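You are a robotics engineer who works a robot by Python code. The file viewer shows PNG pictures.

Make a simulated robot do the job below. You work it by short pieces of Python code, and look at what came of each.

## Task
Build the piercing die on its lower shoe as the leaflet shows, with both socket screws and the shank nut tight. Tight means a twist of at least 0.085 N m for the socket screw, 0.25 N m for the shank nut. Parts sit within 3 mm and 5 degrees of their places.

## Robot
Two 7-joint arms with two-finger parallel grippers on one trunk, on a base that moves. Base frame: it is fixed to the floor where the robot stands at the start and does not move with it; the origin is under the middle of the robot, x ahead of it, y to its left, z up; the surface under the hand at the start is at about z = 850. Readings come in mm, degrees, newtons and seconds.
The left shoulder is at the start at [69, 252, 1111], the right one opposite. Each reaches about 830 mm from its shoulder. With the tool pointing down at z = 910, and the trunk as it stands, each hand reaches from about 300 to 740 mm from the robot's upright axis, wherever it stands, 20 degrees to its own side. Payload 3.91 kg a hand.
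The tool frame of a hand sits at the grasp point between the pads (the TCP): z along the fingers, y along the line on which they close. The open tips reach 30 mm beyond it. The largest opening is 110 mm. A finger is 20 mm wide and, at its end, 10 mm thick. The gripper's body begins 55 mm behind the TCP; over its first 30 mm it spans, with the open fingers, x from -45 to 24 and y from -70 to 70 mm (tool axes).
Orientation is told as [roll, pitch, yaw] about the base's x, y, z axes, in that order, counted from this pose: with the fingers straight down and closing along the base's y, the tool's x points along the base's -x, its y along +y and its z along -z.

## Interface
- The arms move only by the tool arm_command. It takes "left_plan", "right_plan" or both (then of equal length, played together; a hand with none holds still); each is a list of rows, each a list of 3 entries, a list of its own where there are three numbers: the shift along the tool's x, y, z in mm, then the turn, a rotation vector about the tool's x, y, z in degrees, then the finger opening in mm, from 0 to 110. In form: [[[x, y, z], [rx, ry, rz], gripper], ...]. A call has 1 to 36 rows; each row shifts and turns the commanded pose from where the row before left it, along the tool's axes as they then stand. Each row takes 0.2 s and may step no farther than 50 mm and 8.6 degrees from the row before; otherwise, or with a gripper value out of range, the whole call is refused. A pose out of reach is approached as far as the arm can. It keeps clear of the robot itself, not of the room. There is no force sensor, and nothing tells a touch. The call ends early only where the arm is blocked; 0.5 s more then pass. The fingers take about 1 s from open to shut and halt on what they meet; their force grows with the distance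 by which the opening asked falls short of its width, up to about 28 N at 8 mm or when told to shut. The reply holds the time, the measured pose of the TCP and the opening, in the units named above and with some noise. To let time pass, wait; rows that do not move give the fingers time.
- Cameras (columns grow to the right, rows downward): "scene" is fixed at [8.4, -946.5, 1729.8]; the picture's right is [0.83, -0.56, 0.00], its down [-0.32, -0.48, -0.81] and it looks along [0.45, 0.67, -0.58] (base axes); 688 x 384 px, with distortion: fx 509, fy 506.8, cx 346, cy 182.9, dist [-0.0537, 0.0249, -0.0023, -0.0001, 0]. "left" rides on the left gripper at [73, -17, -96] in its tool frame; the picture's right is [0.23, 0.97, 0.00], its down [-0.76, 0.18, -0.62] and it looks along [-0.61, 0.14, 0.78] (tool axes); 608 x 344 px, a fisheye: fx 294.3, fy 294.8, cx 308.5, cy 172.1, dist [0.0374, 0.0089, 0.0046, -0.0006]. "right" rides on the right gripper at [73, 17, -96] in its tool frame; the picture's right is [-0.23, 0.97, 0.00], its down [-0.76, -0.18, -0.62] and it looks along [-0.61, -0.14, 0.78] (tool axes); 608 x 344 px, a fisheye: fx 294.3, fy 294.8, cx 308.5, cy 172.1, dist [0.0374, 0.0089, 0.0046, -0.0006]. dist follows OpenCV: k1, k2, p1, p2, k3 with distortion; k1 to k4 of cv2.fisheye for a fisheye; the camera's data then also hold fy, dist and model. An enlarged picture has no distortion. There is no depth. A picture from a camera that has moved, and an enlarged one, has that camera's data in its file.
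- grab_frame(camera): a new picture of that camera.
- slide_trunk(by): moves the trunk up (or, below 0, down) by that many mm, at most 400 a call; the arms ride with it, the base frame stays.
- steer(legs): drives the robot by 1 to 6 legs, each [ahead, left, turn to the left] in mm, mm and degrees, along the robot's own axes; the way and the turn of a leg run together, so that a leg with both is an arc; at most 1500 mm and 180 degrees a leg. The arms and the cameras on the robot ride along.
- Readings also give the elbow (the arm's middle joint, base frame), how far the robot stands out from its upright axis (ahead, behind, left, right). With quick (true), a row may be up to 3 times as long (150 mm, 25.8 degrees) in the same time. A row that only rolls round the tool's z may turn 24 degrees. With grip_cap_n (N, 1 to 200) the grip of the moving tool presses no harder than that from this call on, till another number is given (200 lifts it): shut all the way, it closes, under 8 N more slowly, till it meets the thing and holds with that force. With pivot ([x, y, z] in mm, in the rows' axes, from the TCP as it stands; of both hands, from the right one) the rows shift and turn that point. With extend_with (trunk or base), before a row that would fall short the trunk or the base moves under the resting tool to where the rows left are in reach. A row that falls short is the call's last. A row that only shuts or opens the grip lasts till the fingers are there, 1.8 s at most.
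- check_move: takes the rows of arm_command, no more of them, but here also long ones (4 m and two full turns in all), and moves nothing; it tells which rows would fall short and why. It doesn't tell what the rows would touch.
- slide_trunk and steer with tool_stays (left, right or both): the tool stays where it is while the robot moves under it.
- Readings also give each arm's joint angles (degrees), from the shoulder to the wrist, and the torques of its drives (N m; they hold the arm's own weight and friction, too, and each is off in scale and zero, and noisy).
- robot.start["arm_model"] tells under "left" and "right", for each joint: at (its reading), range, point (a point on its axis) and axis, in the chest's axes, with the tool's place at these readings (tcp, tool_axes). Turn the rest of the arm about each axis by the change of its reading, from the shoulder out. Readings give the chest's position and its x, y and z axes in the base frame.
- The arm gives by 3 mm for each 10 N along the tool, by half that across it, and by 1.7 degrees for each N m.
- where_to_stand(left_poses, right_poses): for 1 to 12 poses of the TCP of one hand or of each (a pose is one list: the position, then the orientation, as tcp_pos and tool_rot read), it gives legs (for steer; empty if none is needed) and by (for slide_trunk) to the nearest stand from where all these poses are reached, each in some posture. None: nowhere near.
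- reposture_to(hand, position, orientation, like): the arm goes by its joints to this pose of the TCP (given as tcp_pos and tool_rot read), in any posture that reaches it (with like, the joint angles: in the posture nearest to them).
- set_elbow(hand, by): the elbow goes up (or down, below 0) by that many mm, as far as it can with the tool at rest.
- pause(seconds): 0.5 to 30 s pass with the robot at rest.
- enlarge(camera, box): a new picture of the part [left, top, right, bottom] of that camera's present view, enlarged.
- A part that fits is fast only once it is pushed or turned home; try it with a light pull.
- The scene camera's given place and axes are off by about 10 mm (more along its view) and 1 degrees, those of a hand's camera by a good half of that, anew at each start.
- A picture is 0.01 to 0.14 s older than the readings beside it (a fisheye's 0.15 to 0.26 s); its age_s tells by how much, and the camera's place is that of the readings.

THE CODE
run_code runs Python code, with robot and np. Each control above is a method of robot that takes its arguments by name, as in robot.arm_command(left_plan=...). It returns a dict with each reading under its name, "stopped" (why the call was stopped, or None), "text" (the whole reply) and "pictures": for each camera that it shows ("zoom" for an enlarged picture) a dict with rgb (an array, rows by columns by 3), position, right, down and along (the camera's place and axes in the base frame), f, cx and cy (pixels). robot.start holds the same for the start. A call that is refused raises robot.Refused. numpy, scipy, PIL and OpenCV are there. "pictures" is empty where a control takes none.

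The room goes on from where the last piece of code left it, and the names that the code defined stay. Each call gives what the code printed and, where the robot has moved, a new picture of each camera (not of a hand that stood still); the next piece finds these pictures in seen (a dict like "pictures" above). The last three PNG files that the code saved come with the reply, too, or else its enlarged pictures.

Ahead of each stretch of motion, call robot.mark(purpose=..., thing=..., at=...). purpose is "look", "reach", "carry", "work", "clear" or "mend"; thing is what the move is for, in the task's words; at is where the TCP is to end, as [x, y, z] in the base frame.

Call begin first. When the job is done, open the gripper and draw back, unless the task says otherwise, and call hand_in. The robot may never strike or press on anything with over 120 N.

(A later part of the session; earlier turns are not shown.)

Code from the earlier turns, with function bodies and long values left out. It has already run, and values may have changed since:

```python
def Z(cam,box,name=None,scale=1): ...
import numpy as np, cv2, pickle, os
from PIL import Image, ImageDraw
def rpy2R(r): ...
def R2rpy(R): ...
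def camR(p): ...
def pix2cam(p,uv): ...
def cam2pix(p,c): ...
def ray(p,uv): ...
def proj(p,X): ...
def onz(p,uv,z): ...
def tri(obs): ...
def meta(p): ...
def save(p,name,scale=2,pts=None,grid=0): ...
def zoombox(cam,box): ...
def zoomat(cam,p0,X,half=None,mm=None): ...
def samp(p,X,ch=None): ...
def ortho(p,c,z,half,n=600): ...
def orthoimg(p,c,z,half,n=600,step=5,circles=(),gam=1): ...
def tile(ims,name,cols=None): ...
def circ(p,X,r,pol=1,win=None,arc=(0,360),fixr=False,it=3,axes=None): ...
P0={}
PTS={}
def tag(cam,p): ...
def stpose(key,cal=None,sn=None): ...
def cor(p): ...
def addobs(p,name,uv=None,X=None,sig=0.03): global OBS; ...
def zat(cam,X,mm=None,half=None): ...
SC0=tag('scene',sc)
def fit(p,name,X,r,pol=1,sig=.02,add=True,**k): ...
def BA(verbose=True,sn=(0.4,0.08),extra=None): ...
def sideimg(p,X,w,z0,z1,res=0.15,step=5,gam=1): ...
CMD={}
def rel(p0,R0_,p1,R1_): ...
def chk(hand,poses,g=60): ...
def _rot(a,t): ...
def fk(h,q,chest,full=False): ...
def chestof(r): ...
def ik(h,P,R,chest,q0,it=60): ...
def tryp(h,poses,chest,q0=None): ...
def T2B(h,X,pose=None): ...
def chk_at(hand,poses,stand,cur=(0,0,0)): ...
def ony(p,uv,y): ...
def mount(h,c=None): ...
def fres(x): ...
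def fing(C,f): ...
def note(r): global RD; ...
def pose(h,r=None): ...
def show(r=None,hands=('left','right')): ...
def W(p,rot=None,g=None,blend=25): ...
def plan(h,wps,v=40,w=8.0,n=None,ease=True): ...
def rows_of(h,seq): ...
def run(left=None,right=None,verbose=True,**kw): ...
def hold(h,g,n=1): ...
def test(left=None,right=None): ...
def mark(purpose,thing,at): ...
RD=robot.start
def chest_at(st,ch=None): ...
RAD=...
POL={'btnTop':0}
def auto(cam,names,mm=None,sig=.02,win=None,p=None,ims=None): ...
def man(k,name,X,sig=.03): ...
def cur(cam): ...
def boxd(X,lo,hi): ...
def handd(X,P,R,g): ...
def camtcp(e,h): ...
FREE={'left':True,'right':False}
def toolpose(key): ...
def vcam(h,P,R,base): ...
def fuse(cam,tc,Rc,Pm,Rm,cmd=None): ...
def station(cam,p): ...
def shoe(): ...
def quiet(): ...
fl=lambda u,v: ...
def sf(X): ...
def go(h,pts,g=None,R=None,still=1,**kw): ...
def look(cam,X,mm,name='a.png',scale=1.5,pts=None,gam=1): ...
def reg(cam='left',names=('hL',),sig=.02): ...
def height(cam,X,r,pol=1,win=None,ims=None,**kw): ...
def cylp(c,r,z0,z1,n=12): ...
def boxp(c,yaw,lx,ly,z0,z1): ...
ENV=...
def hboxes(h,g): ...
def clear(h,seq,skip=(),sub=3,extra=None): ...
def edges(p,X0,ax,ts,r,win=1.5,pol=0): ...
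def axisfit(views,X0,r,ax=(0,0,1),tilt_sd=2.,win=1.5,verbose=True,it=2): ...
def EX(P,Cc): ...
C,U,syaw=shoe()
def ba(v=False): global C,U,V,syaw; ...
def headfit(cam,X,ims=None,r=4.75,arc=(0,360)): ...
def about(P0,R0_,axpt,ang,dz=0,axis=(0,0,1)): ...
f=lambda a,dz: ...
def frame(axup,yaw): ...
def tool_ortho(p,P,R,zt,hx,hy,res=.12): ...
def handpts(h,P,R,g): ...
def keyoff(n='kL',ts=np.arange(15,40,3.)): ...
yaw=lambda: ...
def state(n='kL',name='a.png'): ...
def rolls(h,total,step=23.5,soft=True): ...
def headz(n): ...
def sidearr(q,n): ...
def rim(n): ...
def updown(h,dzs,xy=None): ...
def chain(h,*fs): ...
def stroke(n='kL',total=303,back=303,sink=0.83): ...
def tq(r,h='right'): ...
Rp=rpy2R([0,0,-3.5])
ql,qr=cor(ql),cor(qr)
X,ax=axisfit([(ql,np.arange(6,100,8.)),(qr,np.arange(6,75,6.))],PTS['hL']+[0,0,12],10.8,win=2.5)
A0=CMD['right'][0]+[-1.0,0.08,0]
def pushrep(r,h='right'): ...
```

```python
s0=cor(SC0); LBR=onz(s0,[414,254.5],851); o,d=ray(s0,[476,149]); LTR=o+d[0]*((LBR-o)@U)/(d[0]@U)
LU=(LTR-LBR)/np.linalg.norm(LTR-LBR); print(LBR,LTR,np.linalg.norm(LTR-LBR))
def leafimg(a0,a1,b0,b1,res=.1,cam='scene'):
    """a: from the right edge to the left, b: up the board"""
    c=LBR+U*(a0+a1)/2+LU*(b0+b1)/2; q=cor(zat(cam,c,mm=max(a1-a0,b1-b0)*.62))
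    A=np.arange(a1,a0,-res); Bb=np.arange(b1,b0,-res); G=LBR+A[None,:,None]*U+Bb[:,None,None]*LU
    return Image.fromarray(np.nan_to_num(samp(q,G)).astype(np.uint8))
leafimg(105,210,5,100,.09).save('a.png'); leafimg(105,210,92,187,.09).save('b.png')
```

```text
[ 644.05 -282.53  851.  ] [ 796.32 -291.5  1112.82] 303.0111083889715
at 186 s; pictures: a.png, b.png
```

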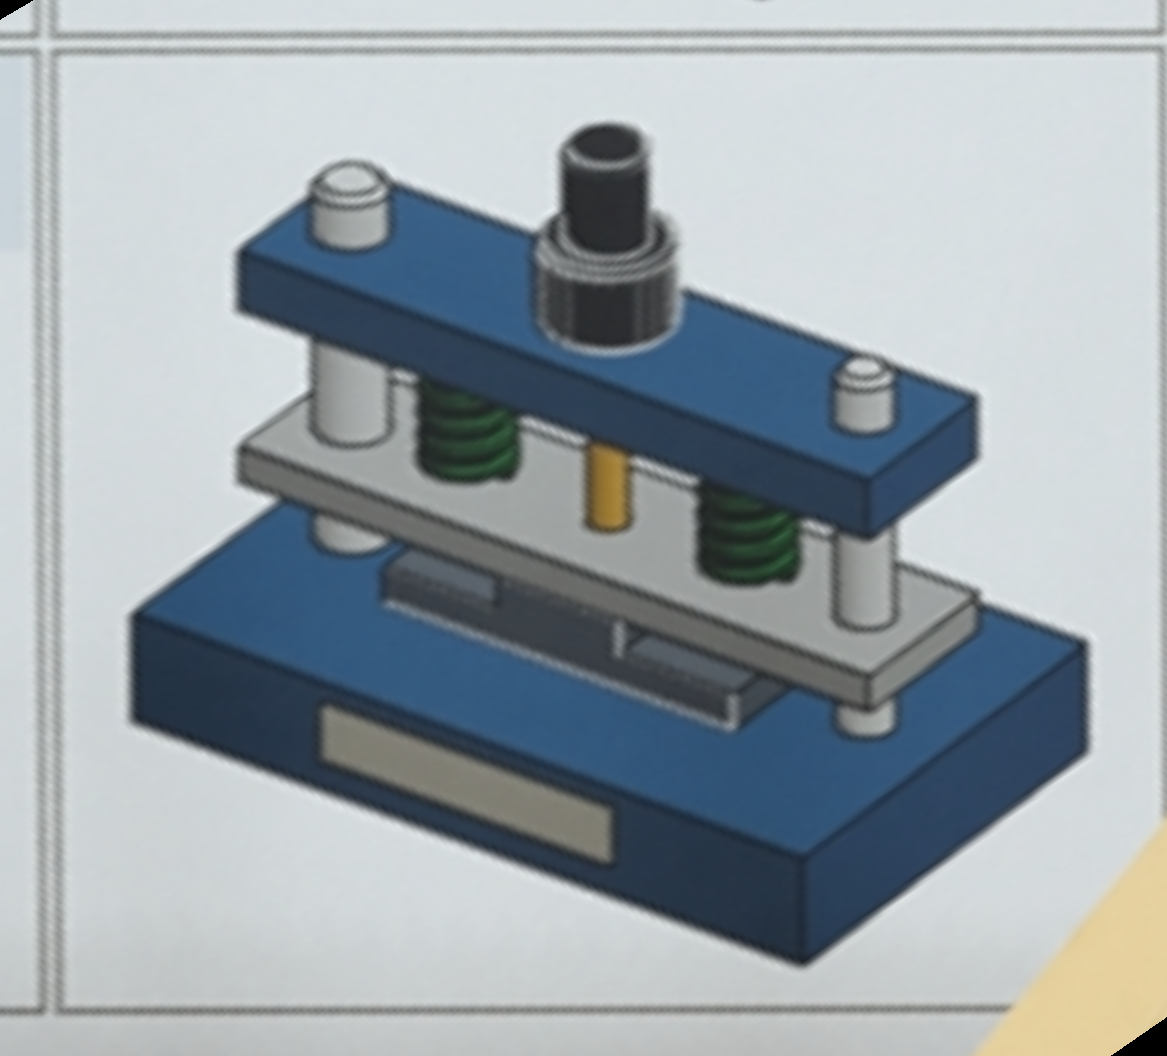

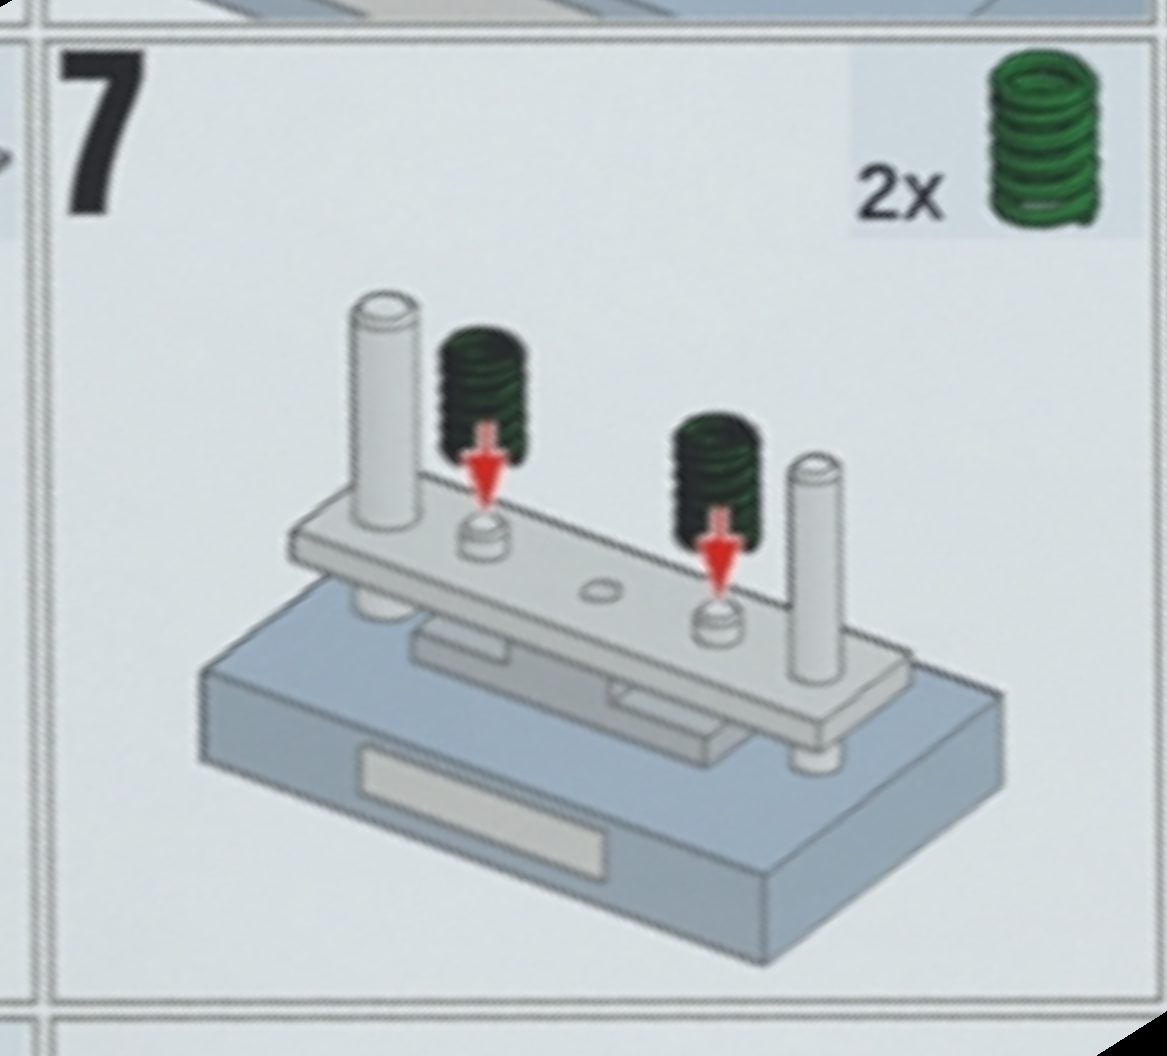

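```python
r=go('right',[A0+[0,0,d] for d in(-46,-42,-39.5)],still=1,verbose=False); pushrep(r)
```

```text
t 186.4 cmd z 997.7 meas-cmd [-0.09  0.19 -0.09] tau [18.33, 0.49, 9.57, -3.26] w 21.8
at 186 s; pictures: scene, right
```

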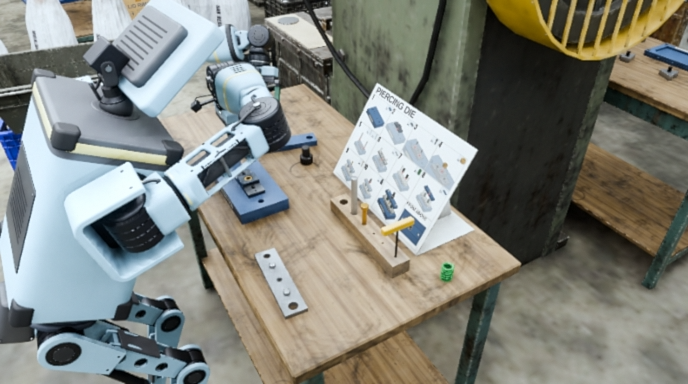

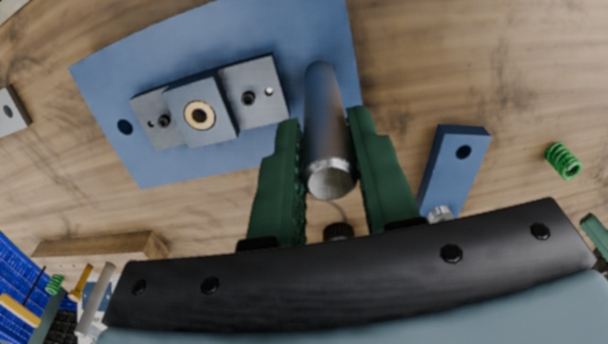

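```python
r=go('right',[A0+[0,0,d] for d in(-44,-49,-53)],still=0,verbose=False); pushrep(r)
r=go('right',[A0+[0,0,-43.5]],still=0,verbose=False)
mark('clear','thick guide post',A0+[0,0,10])
run(right=hold('right',36),verbose=False); FREE['right']=True
ENV['pB']=cylp(PTS['hL'],11,885,1005)
Gp=PTS['pS']+[-0.3,-0.3,-10]
mark('reach','thin guide post',Gp)
s=plan('right',[W(CMD['right'][0]+[0,0,66],blend=22),W(Gp+[0,0,64],Rp,34,blend=22),W(Gp)],v=42)
print(len(s),clear('right',s),test(right=s))
r=run(right=s+[s[-1]]*2)
qr=look('right',PTS['pS']+[0,0,-30],50,'a.png',pts=[PTS['pS']])
reg('left'); q=cor(zat('left',PTS['hL']+[0,0,115],mm=25)); sideimg(q,PTS['hL'],16,985,1020,res=.08,step=2).save('b.png')
```

```text
t 187.2 cmd z 984.2 meas-cmd [ 0.11  0.09 10.11] tau [9.51, -1.87, 2.35, -2.15] w 21.8
14 {'pB': 5.5, 'pS': 8.5, 'punch': 18.3} every row is in reach
t 192.1 stopped None base [1.2, 141.2, -0.6] chest [53.1, 141.4, 1120.2]
  right [ 584.8 -103.1  996.5] [0.1, 0.1, -3.3] w 34.8 | meas-cmd [-0.62  0.21  0.69] [0.11 0.09 0.2 ] 
     q [129.5, 38.5, -93.1, 82.4, -82.1, 94.4, -132.9] tau [18.48, -2.71, 8.13, -1.43, 0.09, -0.08, 0.05]
  left hL off [-0.36 -0.33  0.  ] d=23.09 e=0.23 REJECT
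  reg left [0. 0. 0. 0. 0. 0.]
at 192 s; pictures: scene, right, a.png, b.png
```

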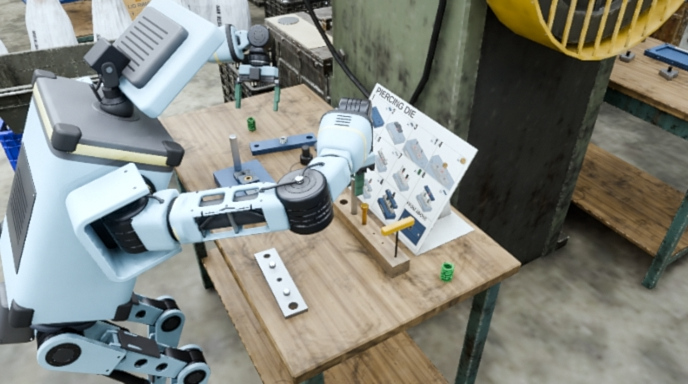

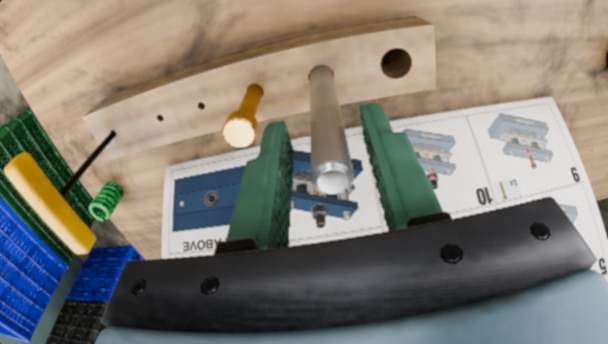

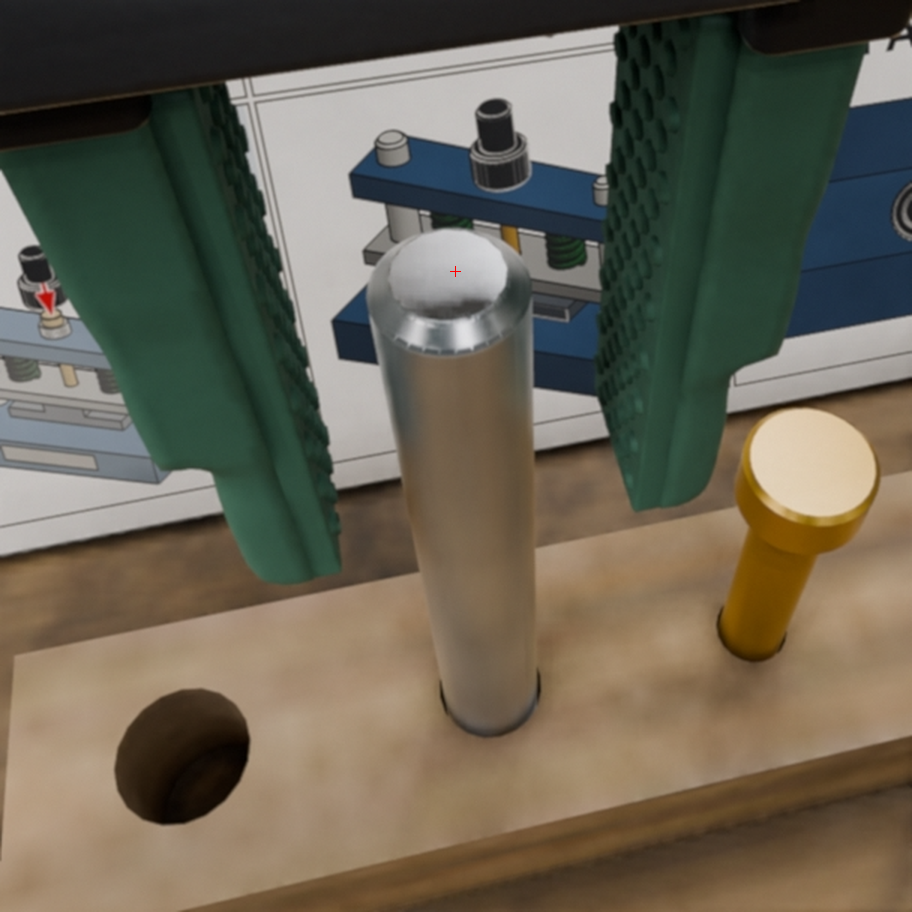

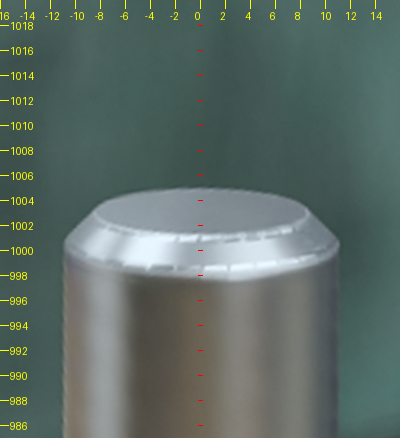

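```python
RAD['punch']=9.1;POL['punch']=-1
auto('right',['punch'],sig=.03,win=1.5);auto('right',['rk1'],sig=.03)
r=run(right=hold('right',0),verbose=False); print(r['right_grip_width'])
ENV.pop('pS')
POSTS=[([-8.5,-8.5,-10],[8.5,8.5,141])]
Hp=PTS['hR']+[0,-0.3,150]
mark('carry','thin guide post',Hp+[0,0,-42])
s=chain('right',lambda:updown('right',[8,24,44]),lambda:plan('right',[W(Gp+[0,0,66],blend=15),W(Hp+[0,0,26],blend=20),W(Hp)],v=42))
print(len(s),clear('right',[(a,b,17) for a,b,c in s],extra=POSTS,skip=['rack']),test(right=s))
if 14<r['right_grip_width']<18:
    r=run(right=s+[s[-1]]*3)
    auto('left',['hR']);auto('left',['k1']);auto('left',['k4']);auto('right',['k4']);auto('right',['k1']); ba()
    ql=look('left',PTS['hR']+[0,0,55],75,'a.png'); qr=look('right',PTS['hR']+[0,0,50],45,'b.png')
    X,ax=axisfit([(ql,np.arange(6,100,8.)),(qr,np.arange(6,75,6.))],PTS['hR']+[0,0,12],8.4,win=2.5)
    print('axis',X-PTS['hR'],np.degrees(ax[:2]),'tool-cmd',toolpose(qr['key'])[0]-CMD['right'][0])
```

```text
right punch off [0.12 0.97 0.  ] d=18.00 e=0.02 
  right rk1 off [-0.28 -0.42  0.  ] d=6.30 e=0.01 
16.6
12 {'block': 19.8, 'punch': 29.9, 'scrR': 39.1} every row is in reach
t 196.0 stopped None base [1.2, 141.3, -0.6] chest [53.3, 141.3, 1120.3]
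  right [ 406.2   85.7 1034.6] [0.0, 0.0, -3.3] w 16.6 | meas-cmd [-0.67  1.18 -0.55] [0.  0.  0.2] 
     q [137.3, 24.3, -89.3, 112.6, -71.5, 91.1, -88.3] tau [16.15, -1.88, 9.18, -3.33, 0.22, 0.1, -0.04]
  left hR off [-0.05  0.1   0.  ] d=17.54 e=0.19 
  left k1 off [ 0.07 -0.07  0.  ] d=6.44 e=0.04 
  left k4 off [-0.01 -0.38  0.  ] d=6.30 e=0.12 
  right k4 off [ 0.54 -0.53  0.  ] d=6.42 e=0.03 
  right k1 off [0.87 0.01 0.  ] d=6.41 e=0.02 
cost 65.4 n 183
left [-0.42 -4.54 -0.99 -0.55 -0.31 -0.41] +- [0.18 0.36 0.4  0.05 0.05 0.05]
right [-8.85  0.68  2.21  0.09  0.24 -0.28] +- [0.19 0.38 0.43 0.07 0.06 0.04]
scene [ -3.88   2.05 -14.49  -0.3   -0.37  -0.03] +- [1.77 1.86 1.41 0.08 0.07 0.07]
   left n 7 of 12 width 16.78 off [ 0.03 -0.04 -0.04 -0.    0.01 -0.02 -0.07]
   right n 12 of 12 width 16.93 off [-0.02  0.    0.01  0.02  0.04  0.02  0.02  0.01  0.01 -0.01 -0.02 -0.02]
axis [ 0.69  0.9  12.  ] [-0.08 -0.14] tool-cmd [-0.1   0.93 -0.71]
at 196 s; pictures: scene, right, a.png, b.png
```

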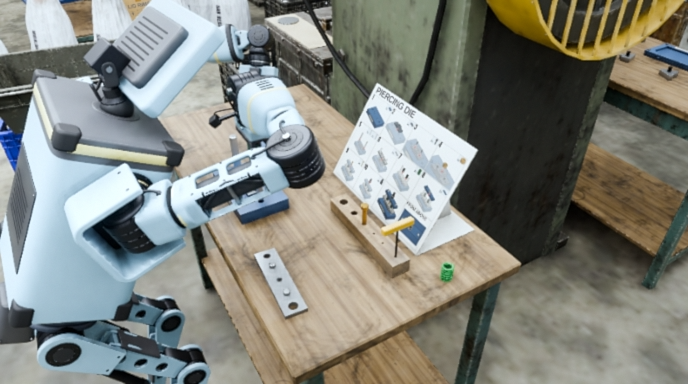

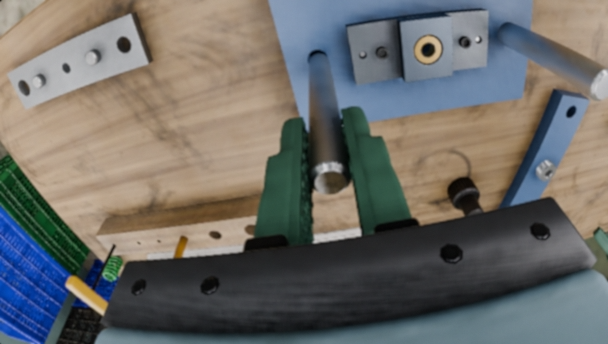

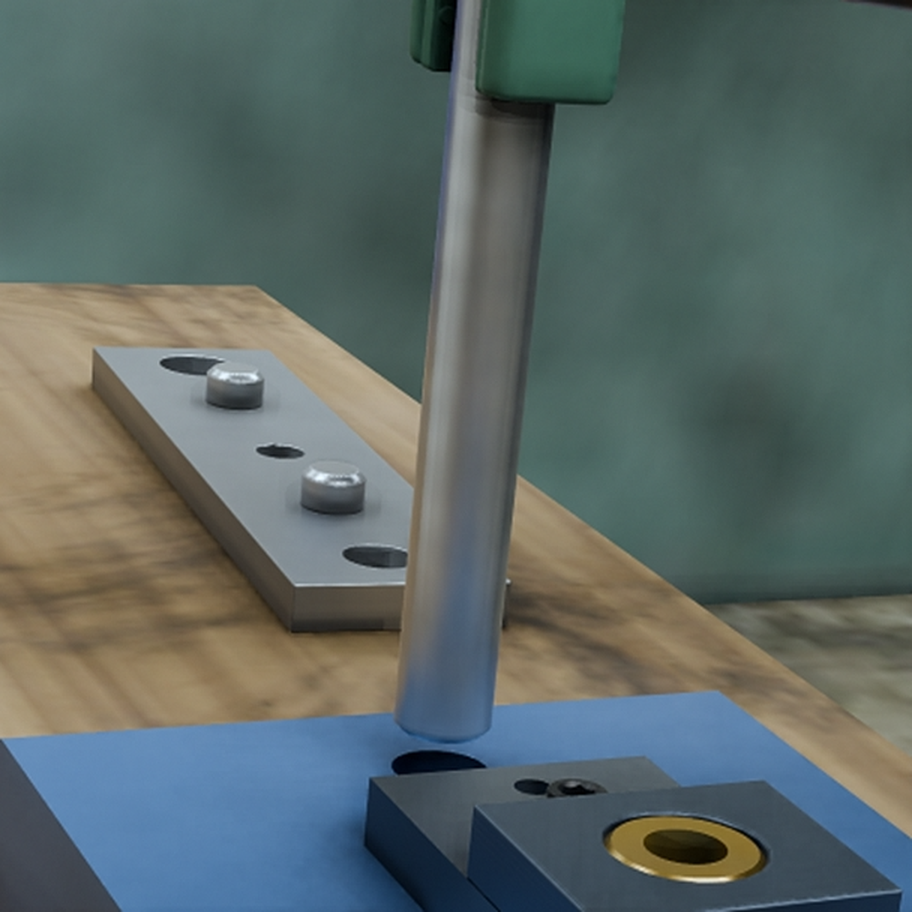

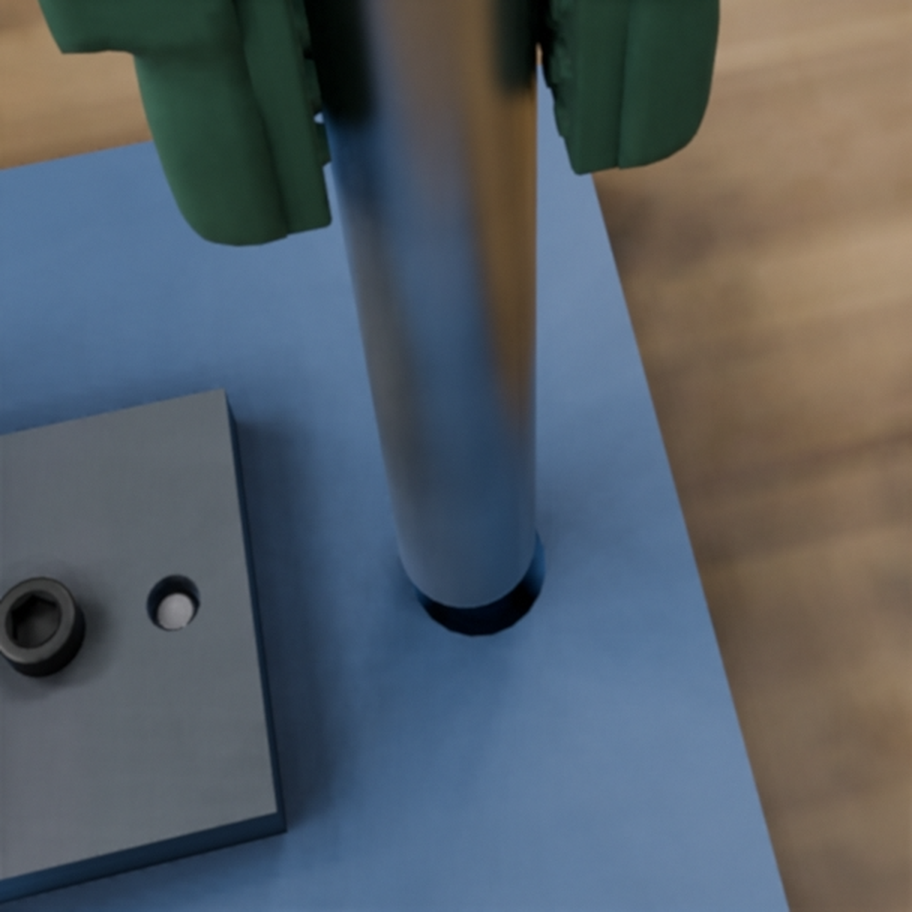

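```python
A0=CMD['right'][0]+[-0.65,-0.85,0]; FREE['right']=False
r=go('right',[A0+[0,0,d] for d in(-4,-8,-11,-15,-19)],still=0,verbose=False); dz=pushrep(r)
if dz<2.5:
    mark('work','thin guide post',np.r_[A0[:2],993])
    r=go('right',[np.r_[A0[:2],z] for z in(1008,1000,994,990,987)],still=0,verbose=False); dz=pushrep(r)
```

```text
t 197.4 cmd z 1016.1 meas-cmd [ 0.28  1.53 -1.45] tau [15.49, -1.94, 9.46, -3.19] w 16.6
t 198.6 cmd z 987.0 meas-cmd [-0.52  0.43  7.6 ] tau [9.71, -2.94, 2.98, -2.31] w 16.6
at 199 s; pictures: scene, right
```

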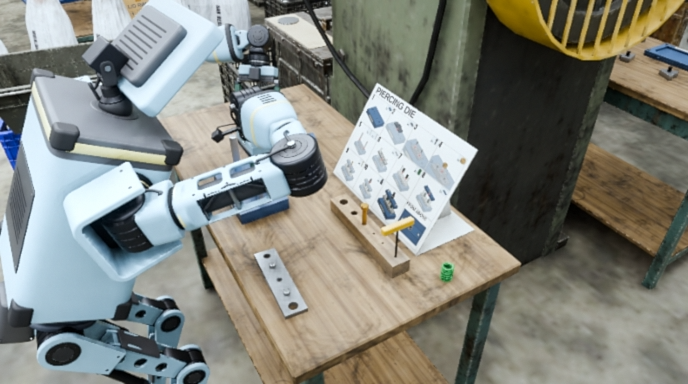

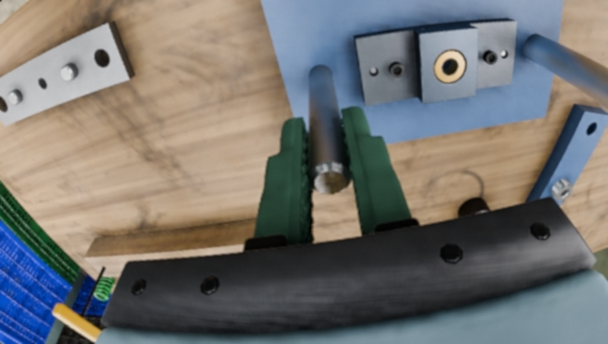

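```python
r=go('right',[np.r_[A0[:2],994]],still=0,verbose=False)
mark('clear','thin guide post',np.r_[A0[:2],1050])
r=run(right=hold('right',32),verbose=False); FREE['right']=True
ENV['pS']=cylp(PTS['hR'],8.5,885,1004)
for n in('stB','stC','stS'): auto('right',[n],sig=.04)
ba(['stB','stC','stS'])
SC=(PTS['stB']+PTS['stS'])/2; d=PTS['stS']-PTS['stB']; styaw=np.degrees(np.arctan2(-d[0],d[1])); print(SC,styaw)
up=[406,85,1060,0,0,-3.5]
for nm,y1,y2 in[('cw',styaw-90,syaw-270),('ccw',styaw-90,syaw+90),('b',styaw+90,syaw-90)]:
    ps=[up,[*SC[:2],960,0,0,y1],[*SC[:2],882,0,0,y1],[*SC[:2],960,0,0,y1],[380,-20,1060,0,0,(y1+y2)/2],[*C[:2],1055,0,0,y2],[*C[:2],942,0,0,y2]]
    print(nm,chk('right',ps)[:260])
    tryp('right',ps,chestof(RD),q0=RD['right_joint angles'])
```

```text
right stB off [-1.13 -0.8   0.  ] d=22.77 e=0.04 
  right stC off [-0.86 -0.31  0.  ] d=13.09 e=0.04 
  right stS off [-0.64  0.13  0.  ] d=18.03 e=0.06 
cost 66.9 n 186
left [-0.42 -4.54 -1.01 -0.55 -0.31 -0.41] +- [0.18 0.36 0.39 0.05 0.05 0.05]
right [-8.92  0.67  2.23  0.09  0.26 -0.28] +- [0.19 0.38 0.43 0.07 0.06 0.04]
scene [ -3.97   2.05 -14.66  -0.3   -0.37  -0.03] +- [1.76 1.86 1.4  0.08 0.07 0.07]
stB [ 310.93 -267.4   861.07] +- [0.31 0.32 0.59]
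stC [ 322.25 -180.23  861.06] +- [0.26 0.26 0.59]
stS [333.6  -92.99 861.06] +- [0.29 0.29 0.59]
[ 322.27 -180.19  861.06] -7.407765659845212
cw every row is in reach
[406, 85, 1060, 0, 0, -3.5] [139.  24. -87. 111. -69.  93. -89.] err 0.0 [ 366. -220. 1222.]
[np.float64(322.26687014926114), np.float64(-180.1918791998205), 960, 0, 0, np.float64(-97.40776565984521)] [ 140.   81. -103.  142.  -82.   92.  -21.] err 0.0 [ 148. -435. 1136.]
[np.float64(322.26687014926114), np.float64(-180.1918791998205), 882, 0, 0, np.float64(-97.40776565984521)] [ 130.   80. -112.  142.  -97.   82.  -21.] err 0.0 [ 153. -434. 1118.]
[np.float64(322.26687014926114), np.float64(-180.1918791998205), 960, 0, 0, np.float64(-97.40776565984521)] [ 140.   81. -103.  142.  -82.   92.  -21.] err 0.0 [ 148. -435. 1136.]
[380, -20, 1060, 0, 0, np.float64(-185.39155540037277)] [ 151.   43. -100.  125.  -63.   87.   84.] err 0.0 [ 294. -316. 1250.]
[np.float64(412.0784271188055), np.float64(172.72670207252384), 1055, 0, 0, np.float64(-273.3753451409003)] [ 159.    5. -111.   98.  -50.   72.  172.] err 0.0 [ 331. -115. 1320.]
[np.float64(412.0784271188055), np.float64(172.72670207252384), 942, 0, 0, np.float64(-273.3753451409003)] [ 158.   -3. -126.  103.  -51.   52.  172.] err 0.0 [ 339.  -72. 1305.]
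ccw every row is in reach
[406, 85, 1060, 0, 0, -3.5] [139.  24. -87. 111. -69.  93. -89.] err 0.0 [ 366. -220. 1222.]
[np.float64(322.26687014926114), np.float64(-180.1918791998205), 960, 0, 0, np.float64(-97.40776565984521)] [ 140.   81. -103.  142.  -82.   92.  -21.] err 0.0 [ 148. -435. 1136.]
[np.float64(322.26687014926114), np.float64(-180.1918791998205), 882, 0, 0, np.float64(-97.40776565984521)] [ 130.   80. -112.  142.  -97.   82.  -21.] err 0.0 [ 153. -434. 1118.]
[np.float64(322.26687014926114), np.float64(-180.1918791998205), 960, 0, 0, np.float64(-97.40776565984521)] [ 140.   81. -103.  142.  -82.   92.  -21.] err 0.0 [ 148. -435. 1136.]
[380, -20, 1060, 0, 0, np.float64(-5.391555400372759)] [142.  43. -90. 125. -66.  94. -93.] err 0.0 [ 309. -319. 1217.]
[np.float64(412.0784271188055), np.float64(172.72670207252384), 1055, 0, 0, np.float64(86.62465485909969)] [ 117.    4.  -65.   98.  -88.  115. -172.] err 0.6 [ 404. -107. 1114.]
[np.float64(412.0784271188055), np.float64(172.72670207252384), 942, 0, 0, np.float64(86.62465485909969)] [ 118.    9.  -86.  104.  -90.   94. -172.] err 2.1 [ 403. -135. 1110.]
b right hand would fall short: row 2, 3, 4, 5 (row 2: joint 7 at its end (1 is at the shoulder); short by 58.0 mm and 17.0 degrees; another posture of the arm reaches the last pose; with extend_with the robot looks for a place from which the rows are in reach)
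[406, 85, 1060, 0, 0, -3.5] [139.  24. -87. 111. -69.  93. -89.] err 0.0 [ 366. -220. 1222.]
[np.float64(322.26687014926114), np.float64(-180.1918791998205), 960, 0, 0, np.float64(82.59223434015479)] [  95.   64.  -52.  144.  -82.  115. -172.] err 63.8 [ 230. -399. 1060.]
[np.float64(322.26687014926114), np.float64(-180.1918791998205), 882, 0, 0, np.float64(82.59223434015479)] [ 156.   56. -147.  144. -102.   68. -172.] err 54.2 [ 242. -378. 1214.]
[np.float64(322.26687014926114), np.float64(-180.1918791998205), 960, 0, 0, np.float64(82.59223434015479)] [ 170.   52. -147.  144.  -88.   70. -172.] err 76.6 [ 225. -363. 1266.]
[380, -20, 1060, 0, 0, np.float64(-5.391555400372759)] [ 152.   43. -100.  125.  -63.   87.  -96.] err 0.0 [ 294. -316. 1250.]
[np.float64(412.0784271188055), np.float64(172.72670207252384), 1055, 0, 0, np.float64(-93.37534514090031)] [ 158.    6. -109.   98.  -52.   74.   -7.] err 0.0 [ 335. -118. 1314.]
[np.float64(412.0784271188055), np.float64(172.72670207252384), 942, 0, 0, np.float64(-93.37534514090031)] [ 150.    2. -118.  103.  -62.   61.   -1.] err 0.0 [ 363.  -99. 1271.]
at 200 s; pictures: scene, right, 674_zoom.png, 676_zoom.png, 678_zoom.png
```

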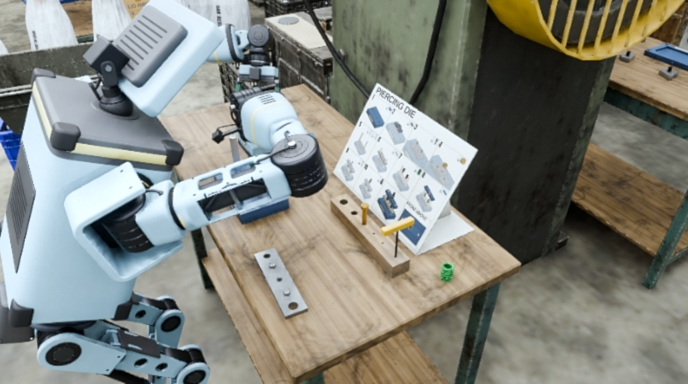

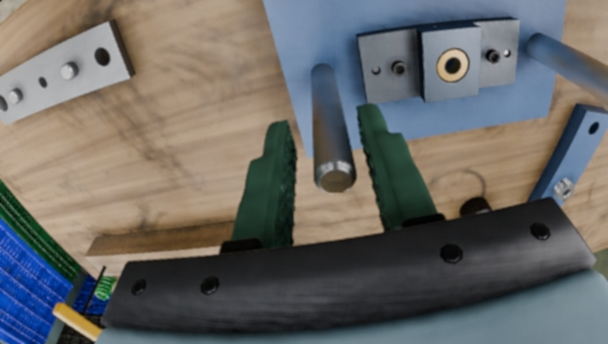

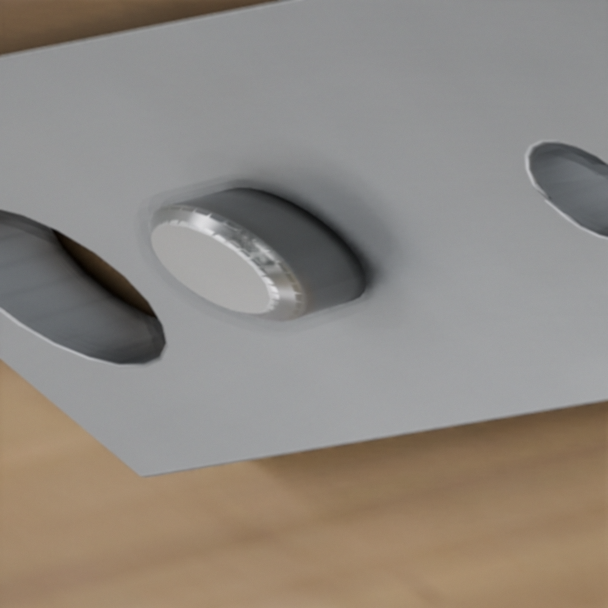

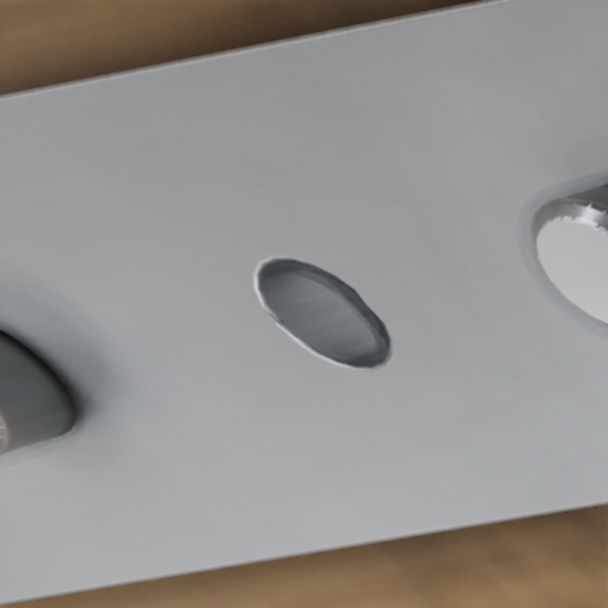

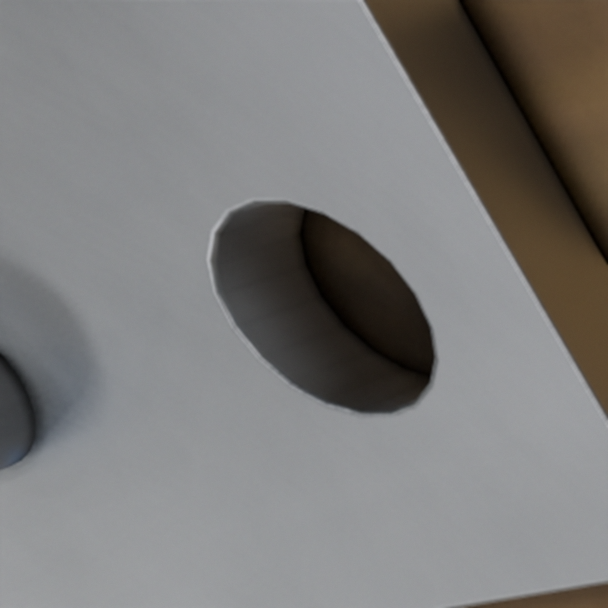

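```python
cur_=tuple(RD['robot x, y, heading'])
SR=np.array([657,-383.]); SL=np.array([582,517.]); UP=(PTS['upB']+PTS['upS'])/2
for st in[(70,140,0),(70,110,0),(90,140,0),(50,140,10)]:
    print(st)
    Rs={'strip':[[400,0,1080,0,0,0],[*C[:2],1060,0,0,86.6],[*C[:2],942,0,0,86.6]],'spr':[[*SR,1060,0,0,-60],[*SR,905,0,0,-60],[*SR,1060,0,0,-60],[409,123,1060,0,0,-93],[409,123,975,0,0,-93]],'punch':[[583,-153,1060,0,0,0],[583,-153,965,0,0,0],[583,-153,1060,0,0,0],[*C[:2],1130,0,0,0],[*C[:2],1025,0,0,0]]}
    Ls={'spr':[[*SL,1000,0,0,-93],[*SL,905,0,0,-93],[415,223,1060,0,0,-93],[415,223,975,0,0,-93]],'up':[[*UP[:2],1000,0,0,-196.5],[*UP[:2],882,0,0,-196.5],[*C[:2],1060,0,0,-93],[*C[:2],998,0,0,-93]],'nut':[[634,227,1000,0,0,0],[634,227,885,0,0,0],[*C[:2],1070,0,0,55],[*C[:2],1020,0,0,-60],[*C[:2],1020,0,0,-160],[*C[:2],1020,0,0,-250]]}
    for h,D_ in(('right',Rs),('left',Ls)):
        for k,v in D_.items(): print('  ',h,k,chk_at(h,v,st,cur_)[:170])
    ch=chest_at(st); q=tryp('right',[[round(float(x)) for x in p] for p in Rs['strip'][1:]],ch,q0=RD['right_joint angles'])
```

```text
(70, 140, 0)
   right strip every row is in reach
   right spr every row is in reach
   right punch every row is in reach
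   left spr every row is in reach
   left up every row is in reach
   left nut left hand would fall short: row 3, 4, 5, 6 (row 3: the arm would meet the other arm; short by 54.0 mm and 10.0 degrees; the last pose is in reach with the trunk moved by 
[412, 173, 1060, 0, 0, 87] [ 134.    8.  -79.  109.  -72.   97. -163.] err 0.0 [ 458. -128. 1201.]
[412, 173, 942, 0, 0, 87] [ 124.    8.  -90.  115.  -86.   89. -161.] err 0.0 [ 470. -130. 1137.]
(70, 110, 0)
   right strip every row is in reach
   right spr every row is in reach
   right punch every row is in reach
   left spr every row is in reach
   left up every row is in reach
   left nut left hand would fall short: row 6 (row 6: the arm would meet the other arm; short by 0.0 mm and 11.0 degrees; the last pose is in reach with the trunk moved by -50.0 mm; 
[412, 173, 1060, 0, 0, 87] [ 134.    3.  -79.  104.  -73.   97. -163.] err 0.0 [ 458. -128. 1202.]
[412, 173, 942, 0, 0, 87] [ 124.    3.  -90.  110.  -85.   88. -161.] err 0.0 [ 470. -130. 1139.]
(90, 140, 0)
   right strip every row is in reach
   right spr every row is in reach
   right punch right hand would fall short: row 4 (row 4: the arm would meet the robot's body; short by 10.0 mm and 0.0 degrees; another posture of the arm reaches the last pose; with e
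   left spr every row is in reach
   left up every row is in reach
   left nut left hand would fall short: row 6 (row 6: the arm would meet the other arm; short by 0.0 mm and 35.0 degrees; the last pose is in reach with the trunk moved by 50.0 mm; w
[412, 173, 1060, 0, 0, 87] [ 134.    7.  -78.  112.  -71.   97. -159.] err 0.0 [ 478. -125. 1203.]
[412, 173, 942, 0, 0, 87] [ 124.    7.  -90.  118.  -85.   88. -157.] err 0.0 [ 490. -126. 1139.]
(50, 140, 10)
   right strip every row is in reach
   right spr every row is in reach
   right punch every row is in reach
   left spr left hand would fall short: row 3, 4 (row 3: the arm would meet the other arm; short by 22.0 mm and 0.0 degrees; another posture of the arm reaches the last pose; with ex
   left up left hand would fall short: row 3, 4 (row 3: the arm would meet the other arm; short by 110.0 mm and 35.0 degrees; no clear posture reaches the last pose from here; it do
   left nut left hand would fall short: row 3, 4, 5, 6 (row 3: the arm would meet the other arm; short by 151.0 mm and 29.0 degrees; no clear posture reaches the last pose from here;
[412, 173, 1060, 0, 0, 87] [ 134.   19.  -79.  115.  -71.   98. -159.] err 0.0 [ 481. -123. 1199.]
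[412, 173, 942, 0, 0, 87] [ 123.   20.  -90.  121.  -86.   89. -156.] err 0.0 [ 492. -125. 1134.]
at 200 s; pictures: scene
```

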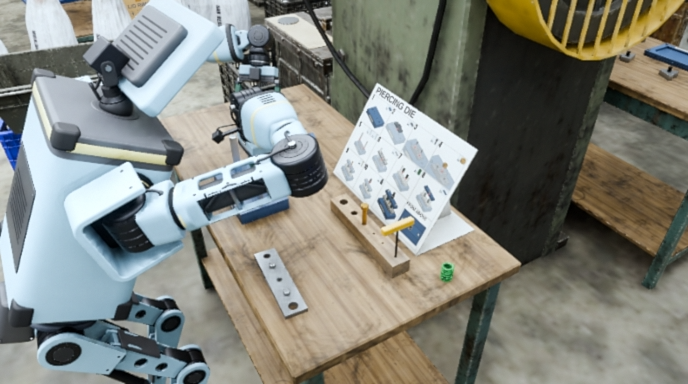

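```python
def greenfit(p,X0,zs=(860,885),r=22):
    """sideways offset of the green blob on the upright plane through X0"""
    X0=np.array([X0[0],X0[1],0.]); v=X0[:2]-p['position'][:2]; v/=np.linalg.norm(v); s=np.array([v[1],-v[0],0]); ss=np.arange(-r,r,.1); zz=np.arange(zs[0],zs[1],.25)
    I=samp(p,X0+ss[None,:,None]*s+zz[:,None,None]*np.array([0,0,1.])); m=(I[...,1]>1.25*I[...,0]+3)&(I[...,1]>1.2*I[...,2])
    col=m.mean(0)>.25; a,b=ss[col].min(),ss[col].max(); return s[:2],(a+b)/2,b-a
def springxy(ps,X0,zs=(860,885)):
    X0=np.array(X0[:2],float)
    for k in range(2):
        E=[greenfit(cor(p),X0,zs) for p in ps]; A=np.array([e[0] for e in E]); b=np.array([e[1] for e in E])
        X0=X0+np.linalg.solve(A.T@A+1e-3*np.eye(2),A.T@b)
    print(X0,[(round(e[1],2),round(e[2],1)) for e in E]); return X0
SL=springxy([P0['S_sprL'],P0['L_spring']],SL)
pr_=zat('right',[657,-383,870],mm=40); print(pr_['position'])
sideimg(cor(P0['S_sprL']),[*SL,0],20,835,910,res=.12).save('a.png')
```

```text
[576.95 514.81] [(np.float64(0.05), np.float64(28.1)), (np.float64(0.1), np.float64(28.8))]
[ 335.6  103.8 1088.1]
at 200 s; pictures: a.png
```

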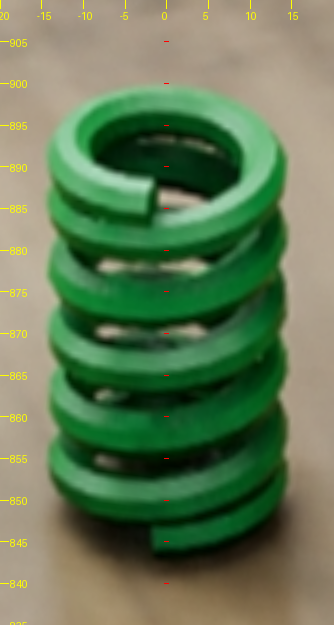

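```python
ENV.pop('lefthand',None); ENV['sprL']=cylp(SL,14,850,893)
Gs=np.r_[SC[:2],881.]; Rst=rpy2R([0,0,styaw-90]); Gl=np.r_[SL,900.]; Rl=rpy2R([0,0,-100])
sr=plan('right',[W(CMD['right'][0]+[0,0,62],blend=20),W([372,-60,1045],[0,0,-45],60,blend=50),W(Gs+[0,0,60],Rst,72,blend=25),W(Gs+[0,0,8])],v=42)+[(Gs,Rst,72)]
sl=plan('left',[W(Gl+[0,0,65],Rl,54,blend=30),W(Gl+[0,0,6])],v=22,w=4)+[(Gl,Rl,54)]
print(len(sr),len(sl),clear('right',sr),clear('left',sl)); sl+=[sl[-1]]*(len(sr)-len(sl))
print(robot.check_move(left_plan=rows_of('left',sl),right_plan=rows_of('right',sr))['text'])
mark('reach','stripper plate',Gs)
r=run(left=sl+[sl[-1]]*3,right=sr+[sr[-1]]*3)
qr=auto('right',['stC'],sig=.04); P,R=toolpose(qr['key']); Y,rr,e=circ(qr,PTS['stC'],6.5,1,win=3); print('centre hole in tool',R.T@(Y-P),rr)
ql=cor(zat('left',[*SL,880],mm=35)); Y,rr,e=circ(ql,[*SL,891.5],9,1,win=3); P,R=toolpose(ql['key']); print('spring in tool',R.T@(Y-P),rr,e,greenfit(ql,SL))
tile([orthoimg(ql,Y,Y[2],20,n=500,circles=[(Y[0],Y[1],rr)])],'a.png')
```

```text
17 17 {'pS': 4.4, 'strip': 9.3} {'sprL': 13.2}
every row is in reach
t 203.9 stopped None base [1.2, 141.3, -0.6] chest [54.2, 142.7, 1120.5]
  left [576.3 513.9 899.1] [0.0, -0.1, -100.0] w 54.2 | meas-cmd [-0.65 -0.91 -0.9 ] [-0.1   0.02 -0.  ] 
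     q [119.7, 53.1, -94.8, 82.9, 91.1, -85.8, -70.0] tau [16.66, 0.44, 7.28, -1.53, -0.06, -0.12, 0.0]
  right [ 322.  -180.3  881. ] [-0.2, -0.1, -97.3] w 71.7 | meas-cmd [-0.27 -0.11  0.  ] [-0.07  0.21  0.11] 
     q [129.4, 80.3, -110.8, 142.0, -97.1, 82.3, -21.1] tau [6.94, -3.53, 6.67, -0.57, 0.11, 0.07, 0.03]
  right stC off [-0.81 -0.53  0.  ] d=13.19 e=0.05 
centre hole in tool [-0.65 -0.85 19.65] 6.595028201997408
spring in tool [ 1.44 -0.38  7.91] 9.717192110012641 0.22897660531393615 (array([-1.  , -0.06]), np.float64(-0.24999999999969091), np.float64(29.50000000000042))
at 204 s; pictures: scene, right, left, a.png
```

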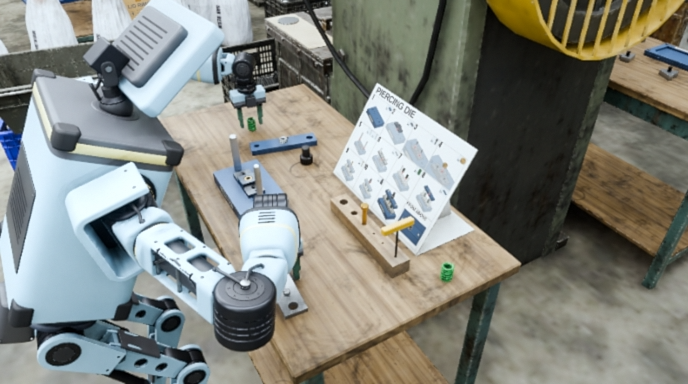

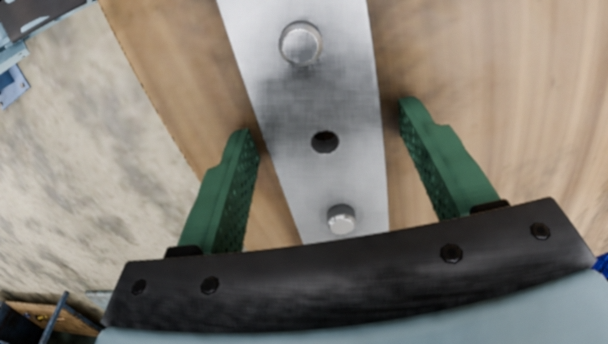

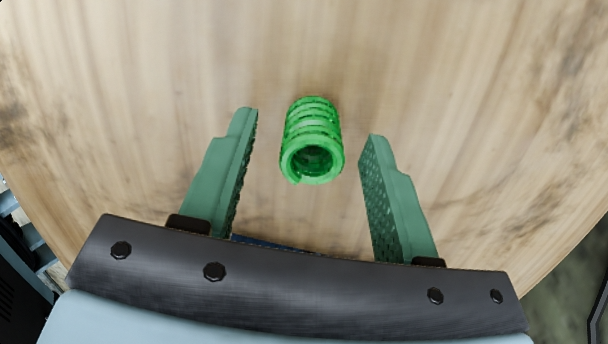

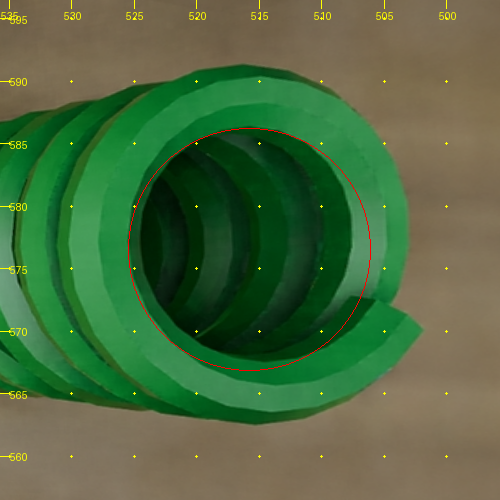

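```python
p=cor(tag('right',zoombox('right',[0,0,130,130]))); save(p,'a.png',1.5); pfoot=p
r=run(left=hold('left',0),right=hold('right',0))
```

```text
t 205.0 stopped None base [1.2, 141.2, -0.6] chest [54.2, 142.6, 1120.5]
  left [576.3 513.9 899.2] [0.0, -0.1, -100.0] w 28.6 | meas-cmd [-0.65 -0.91 -0.8 ] [-0.1   0.02 -0.  ] 
     q [119.7, 53.1, -94.8, 82.9, 91.1, -85.8, -70.0] tau [16.32, 0.07, 7.28, -1.8, -0.09, -0.01, -0.01]
  right [ 321.5 -180.2  881.1] [-0.2, 0.0, -97.2] w 54.0 | meas-cmd [-0.77 -0.01  0.1 ] [0.03 0.2  0.21] 
     q [129.4, 80.3, -110.8, 142.0, -97.1, 82.3, -21.1] tau [7.34, -4.6, 7.08, -0.53, 0.27, 0.12, 0.07]
at 205 s; pictures: scene, right, left, a.png
```

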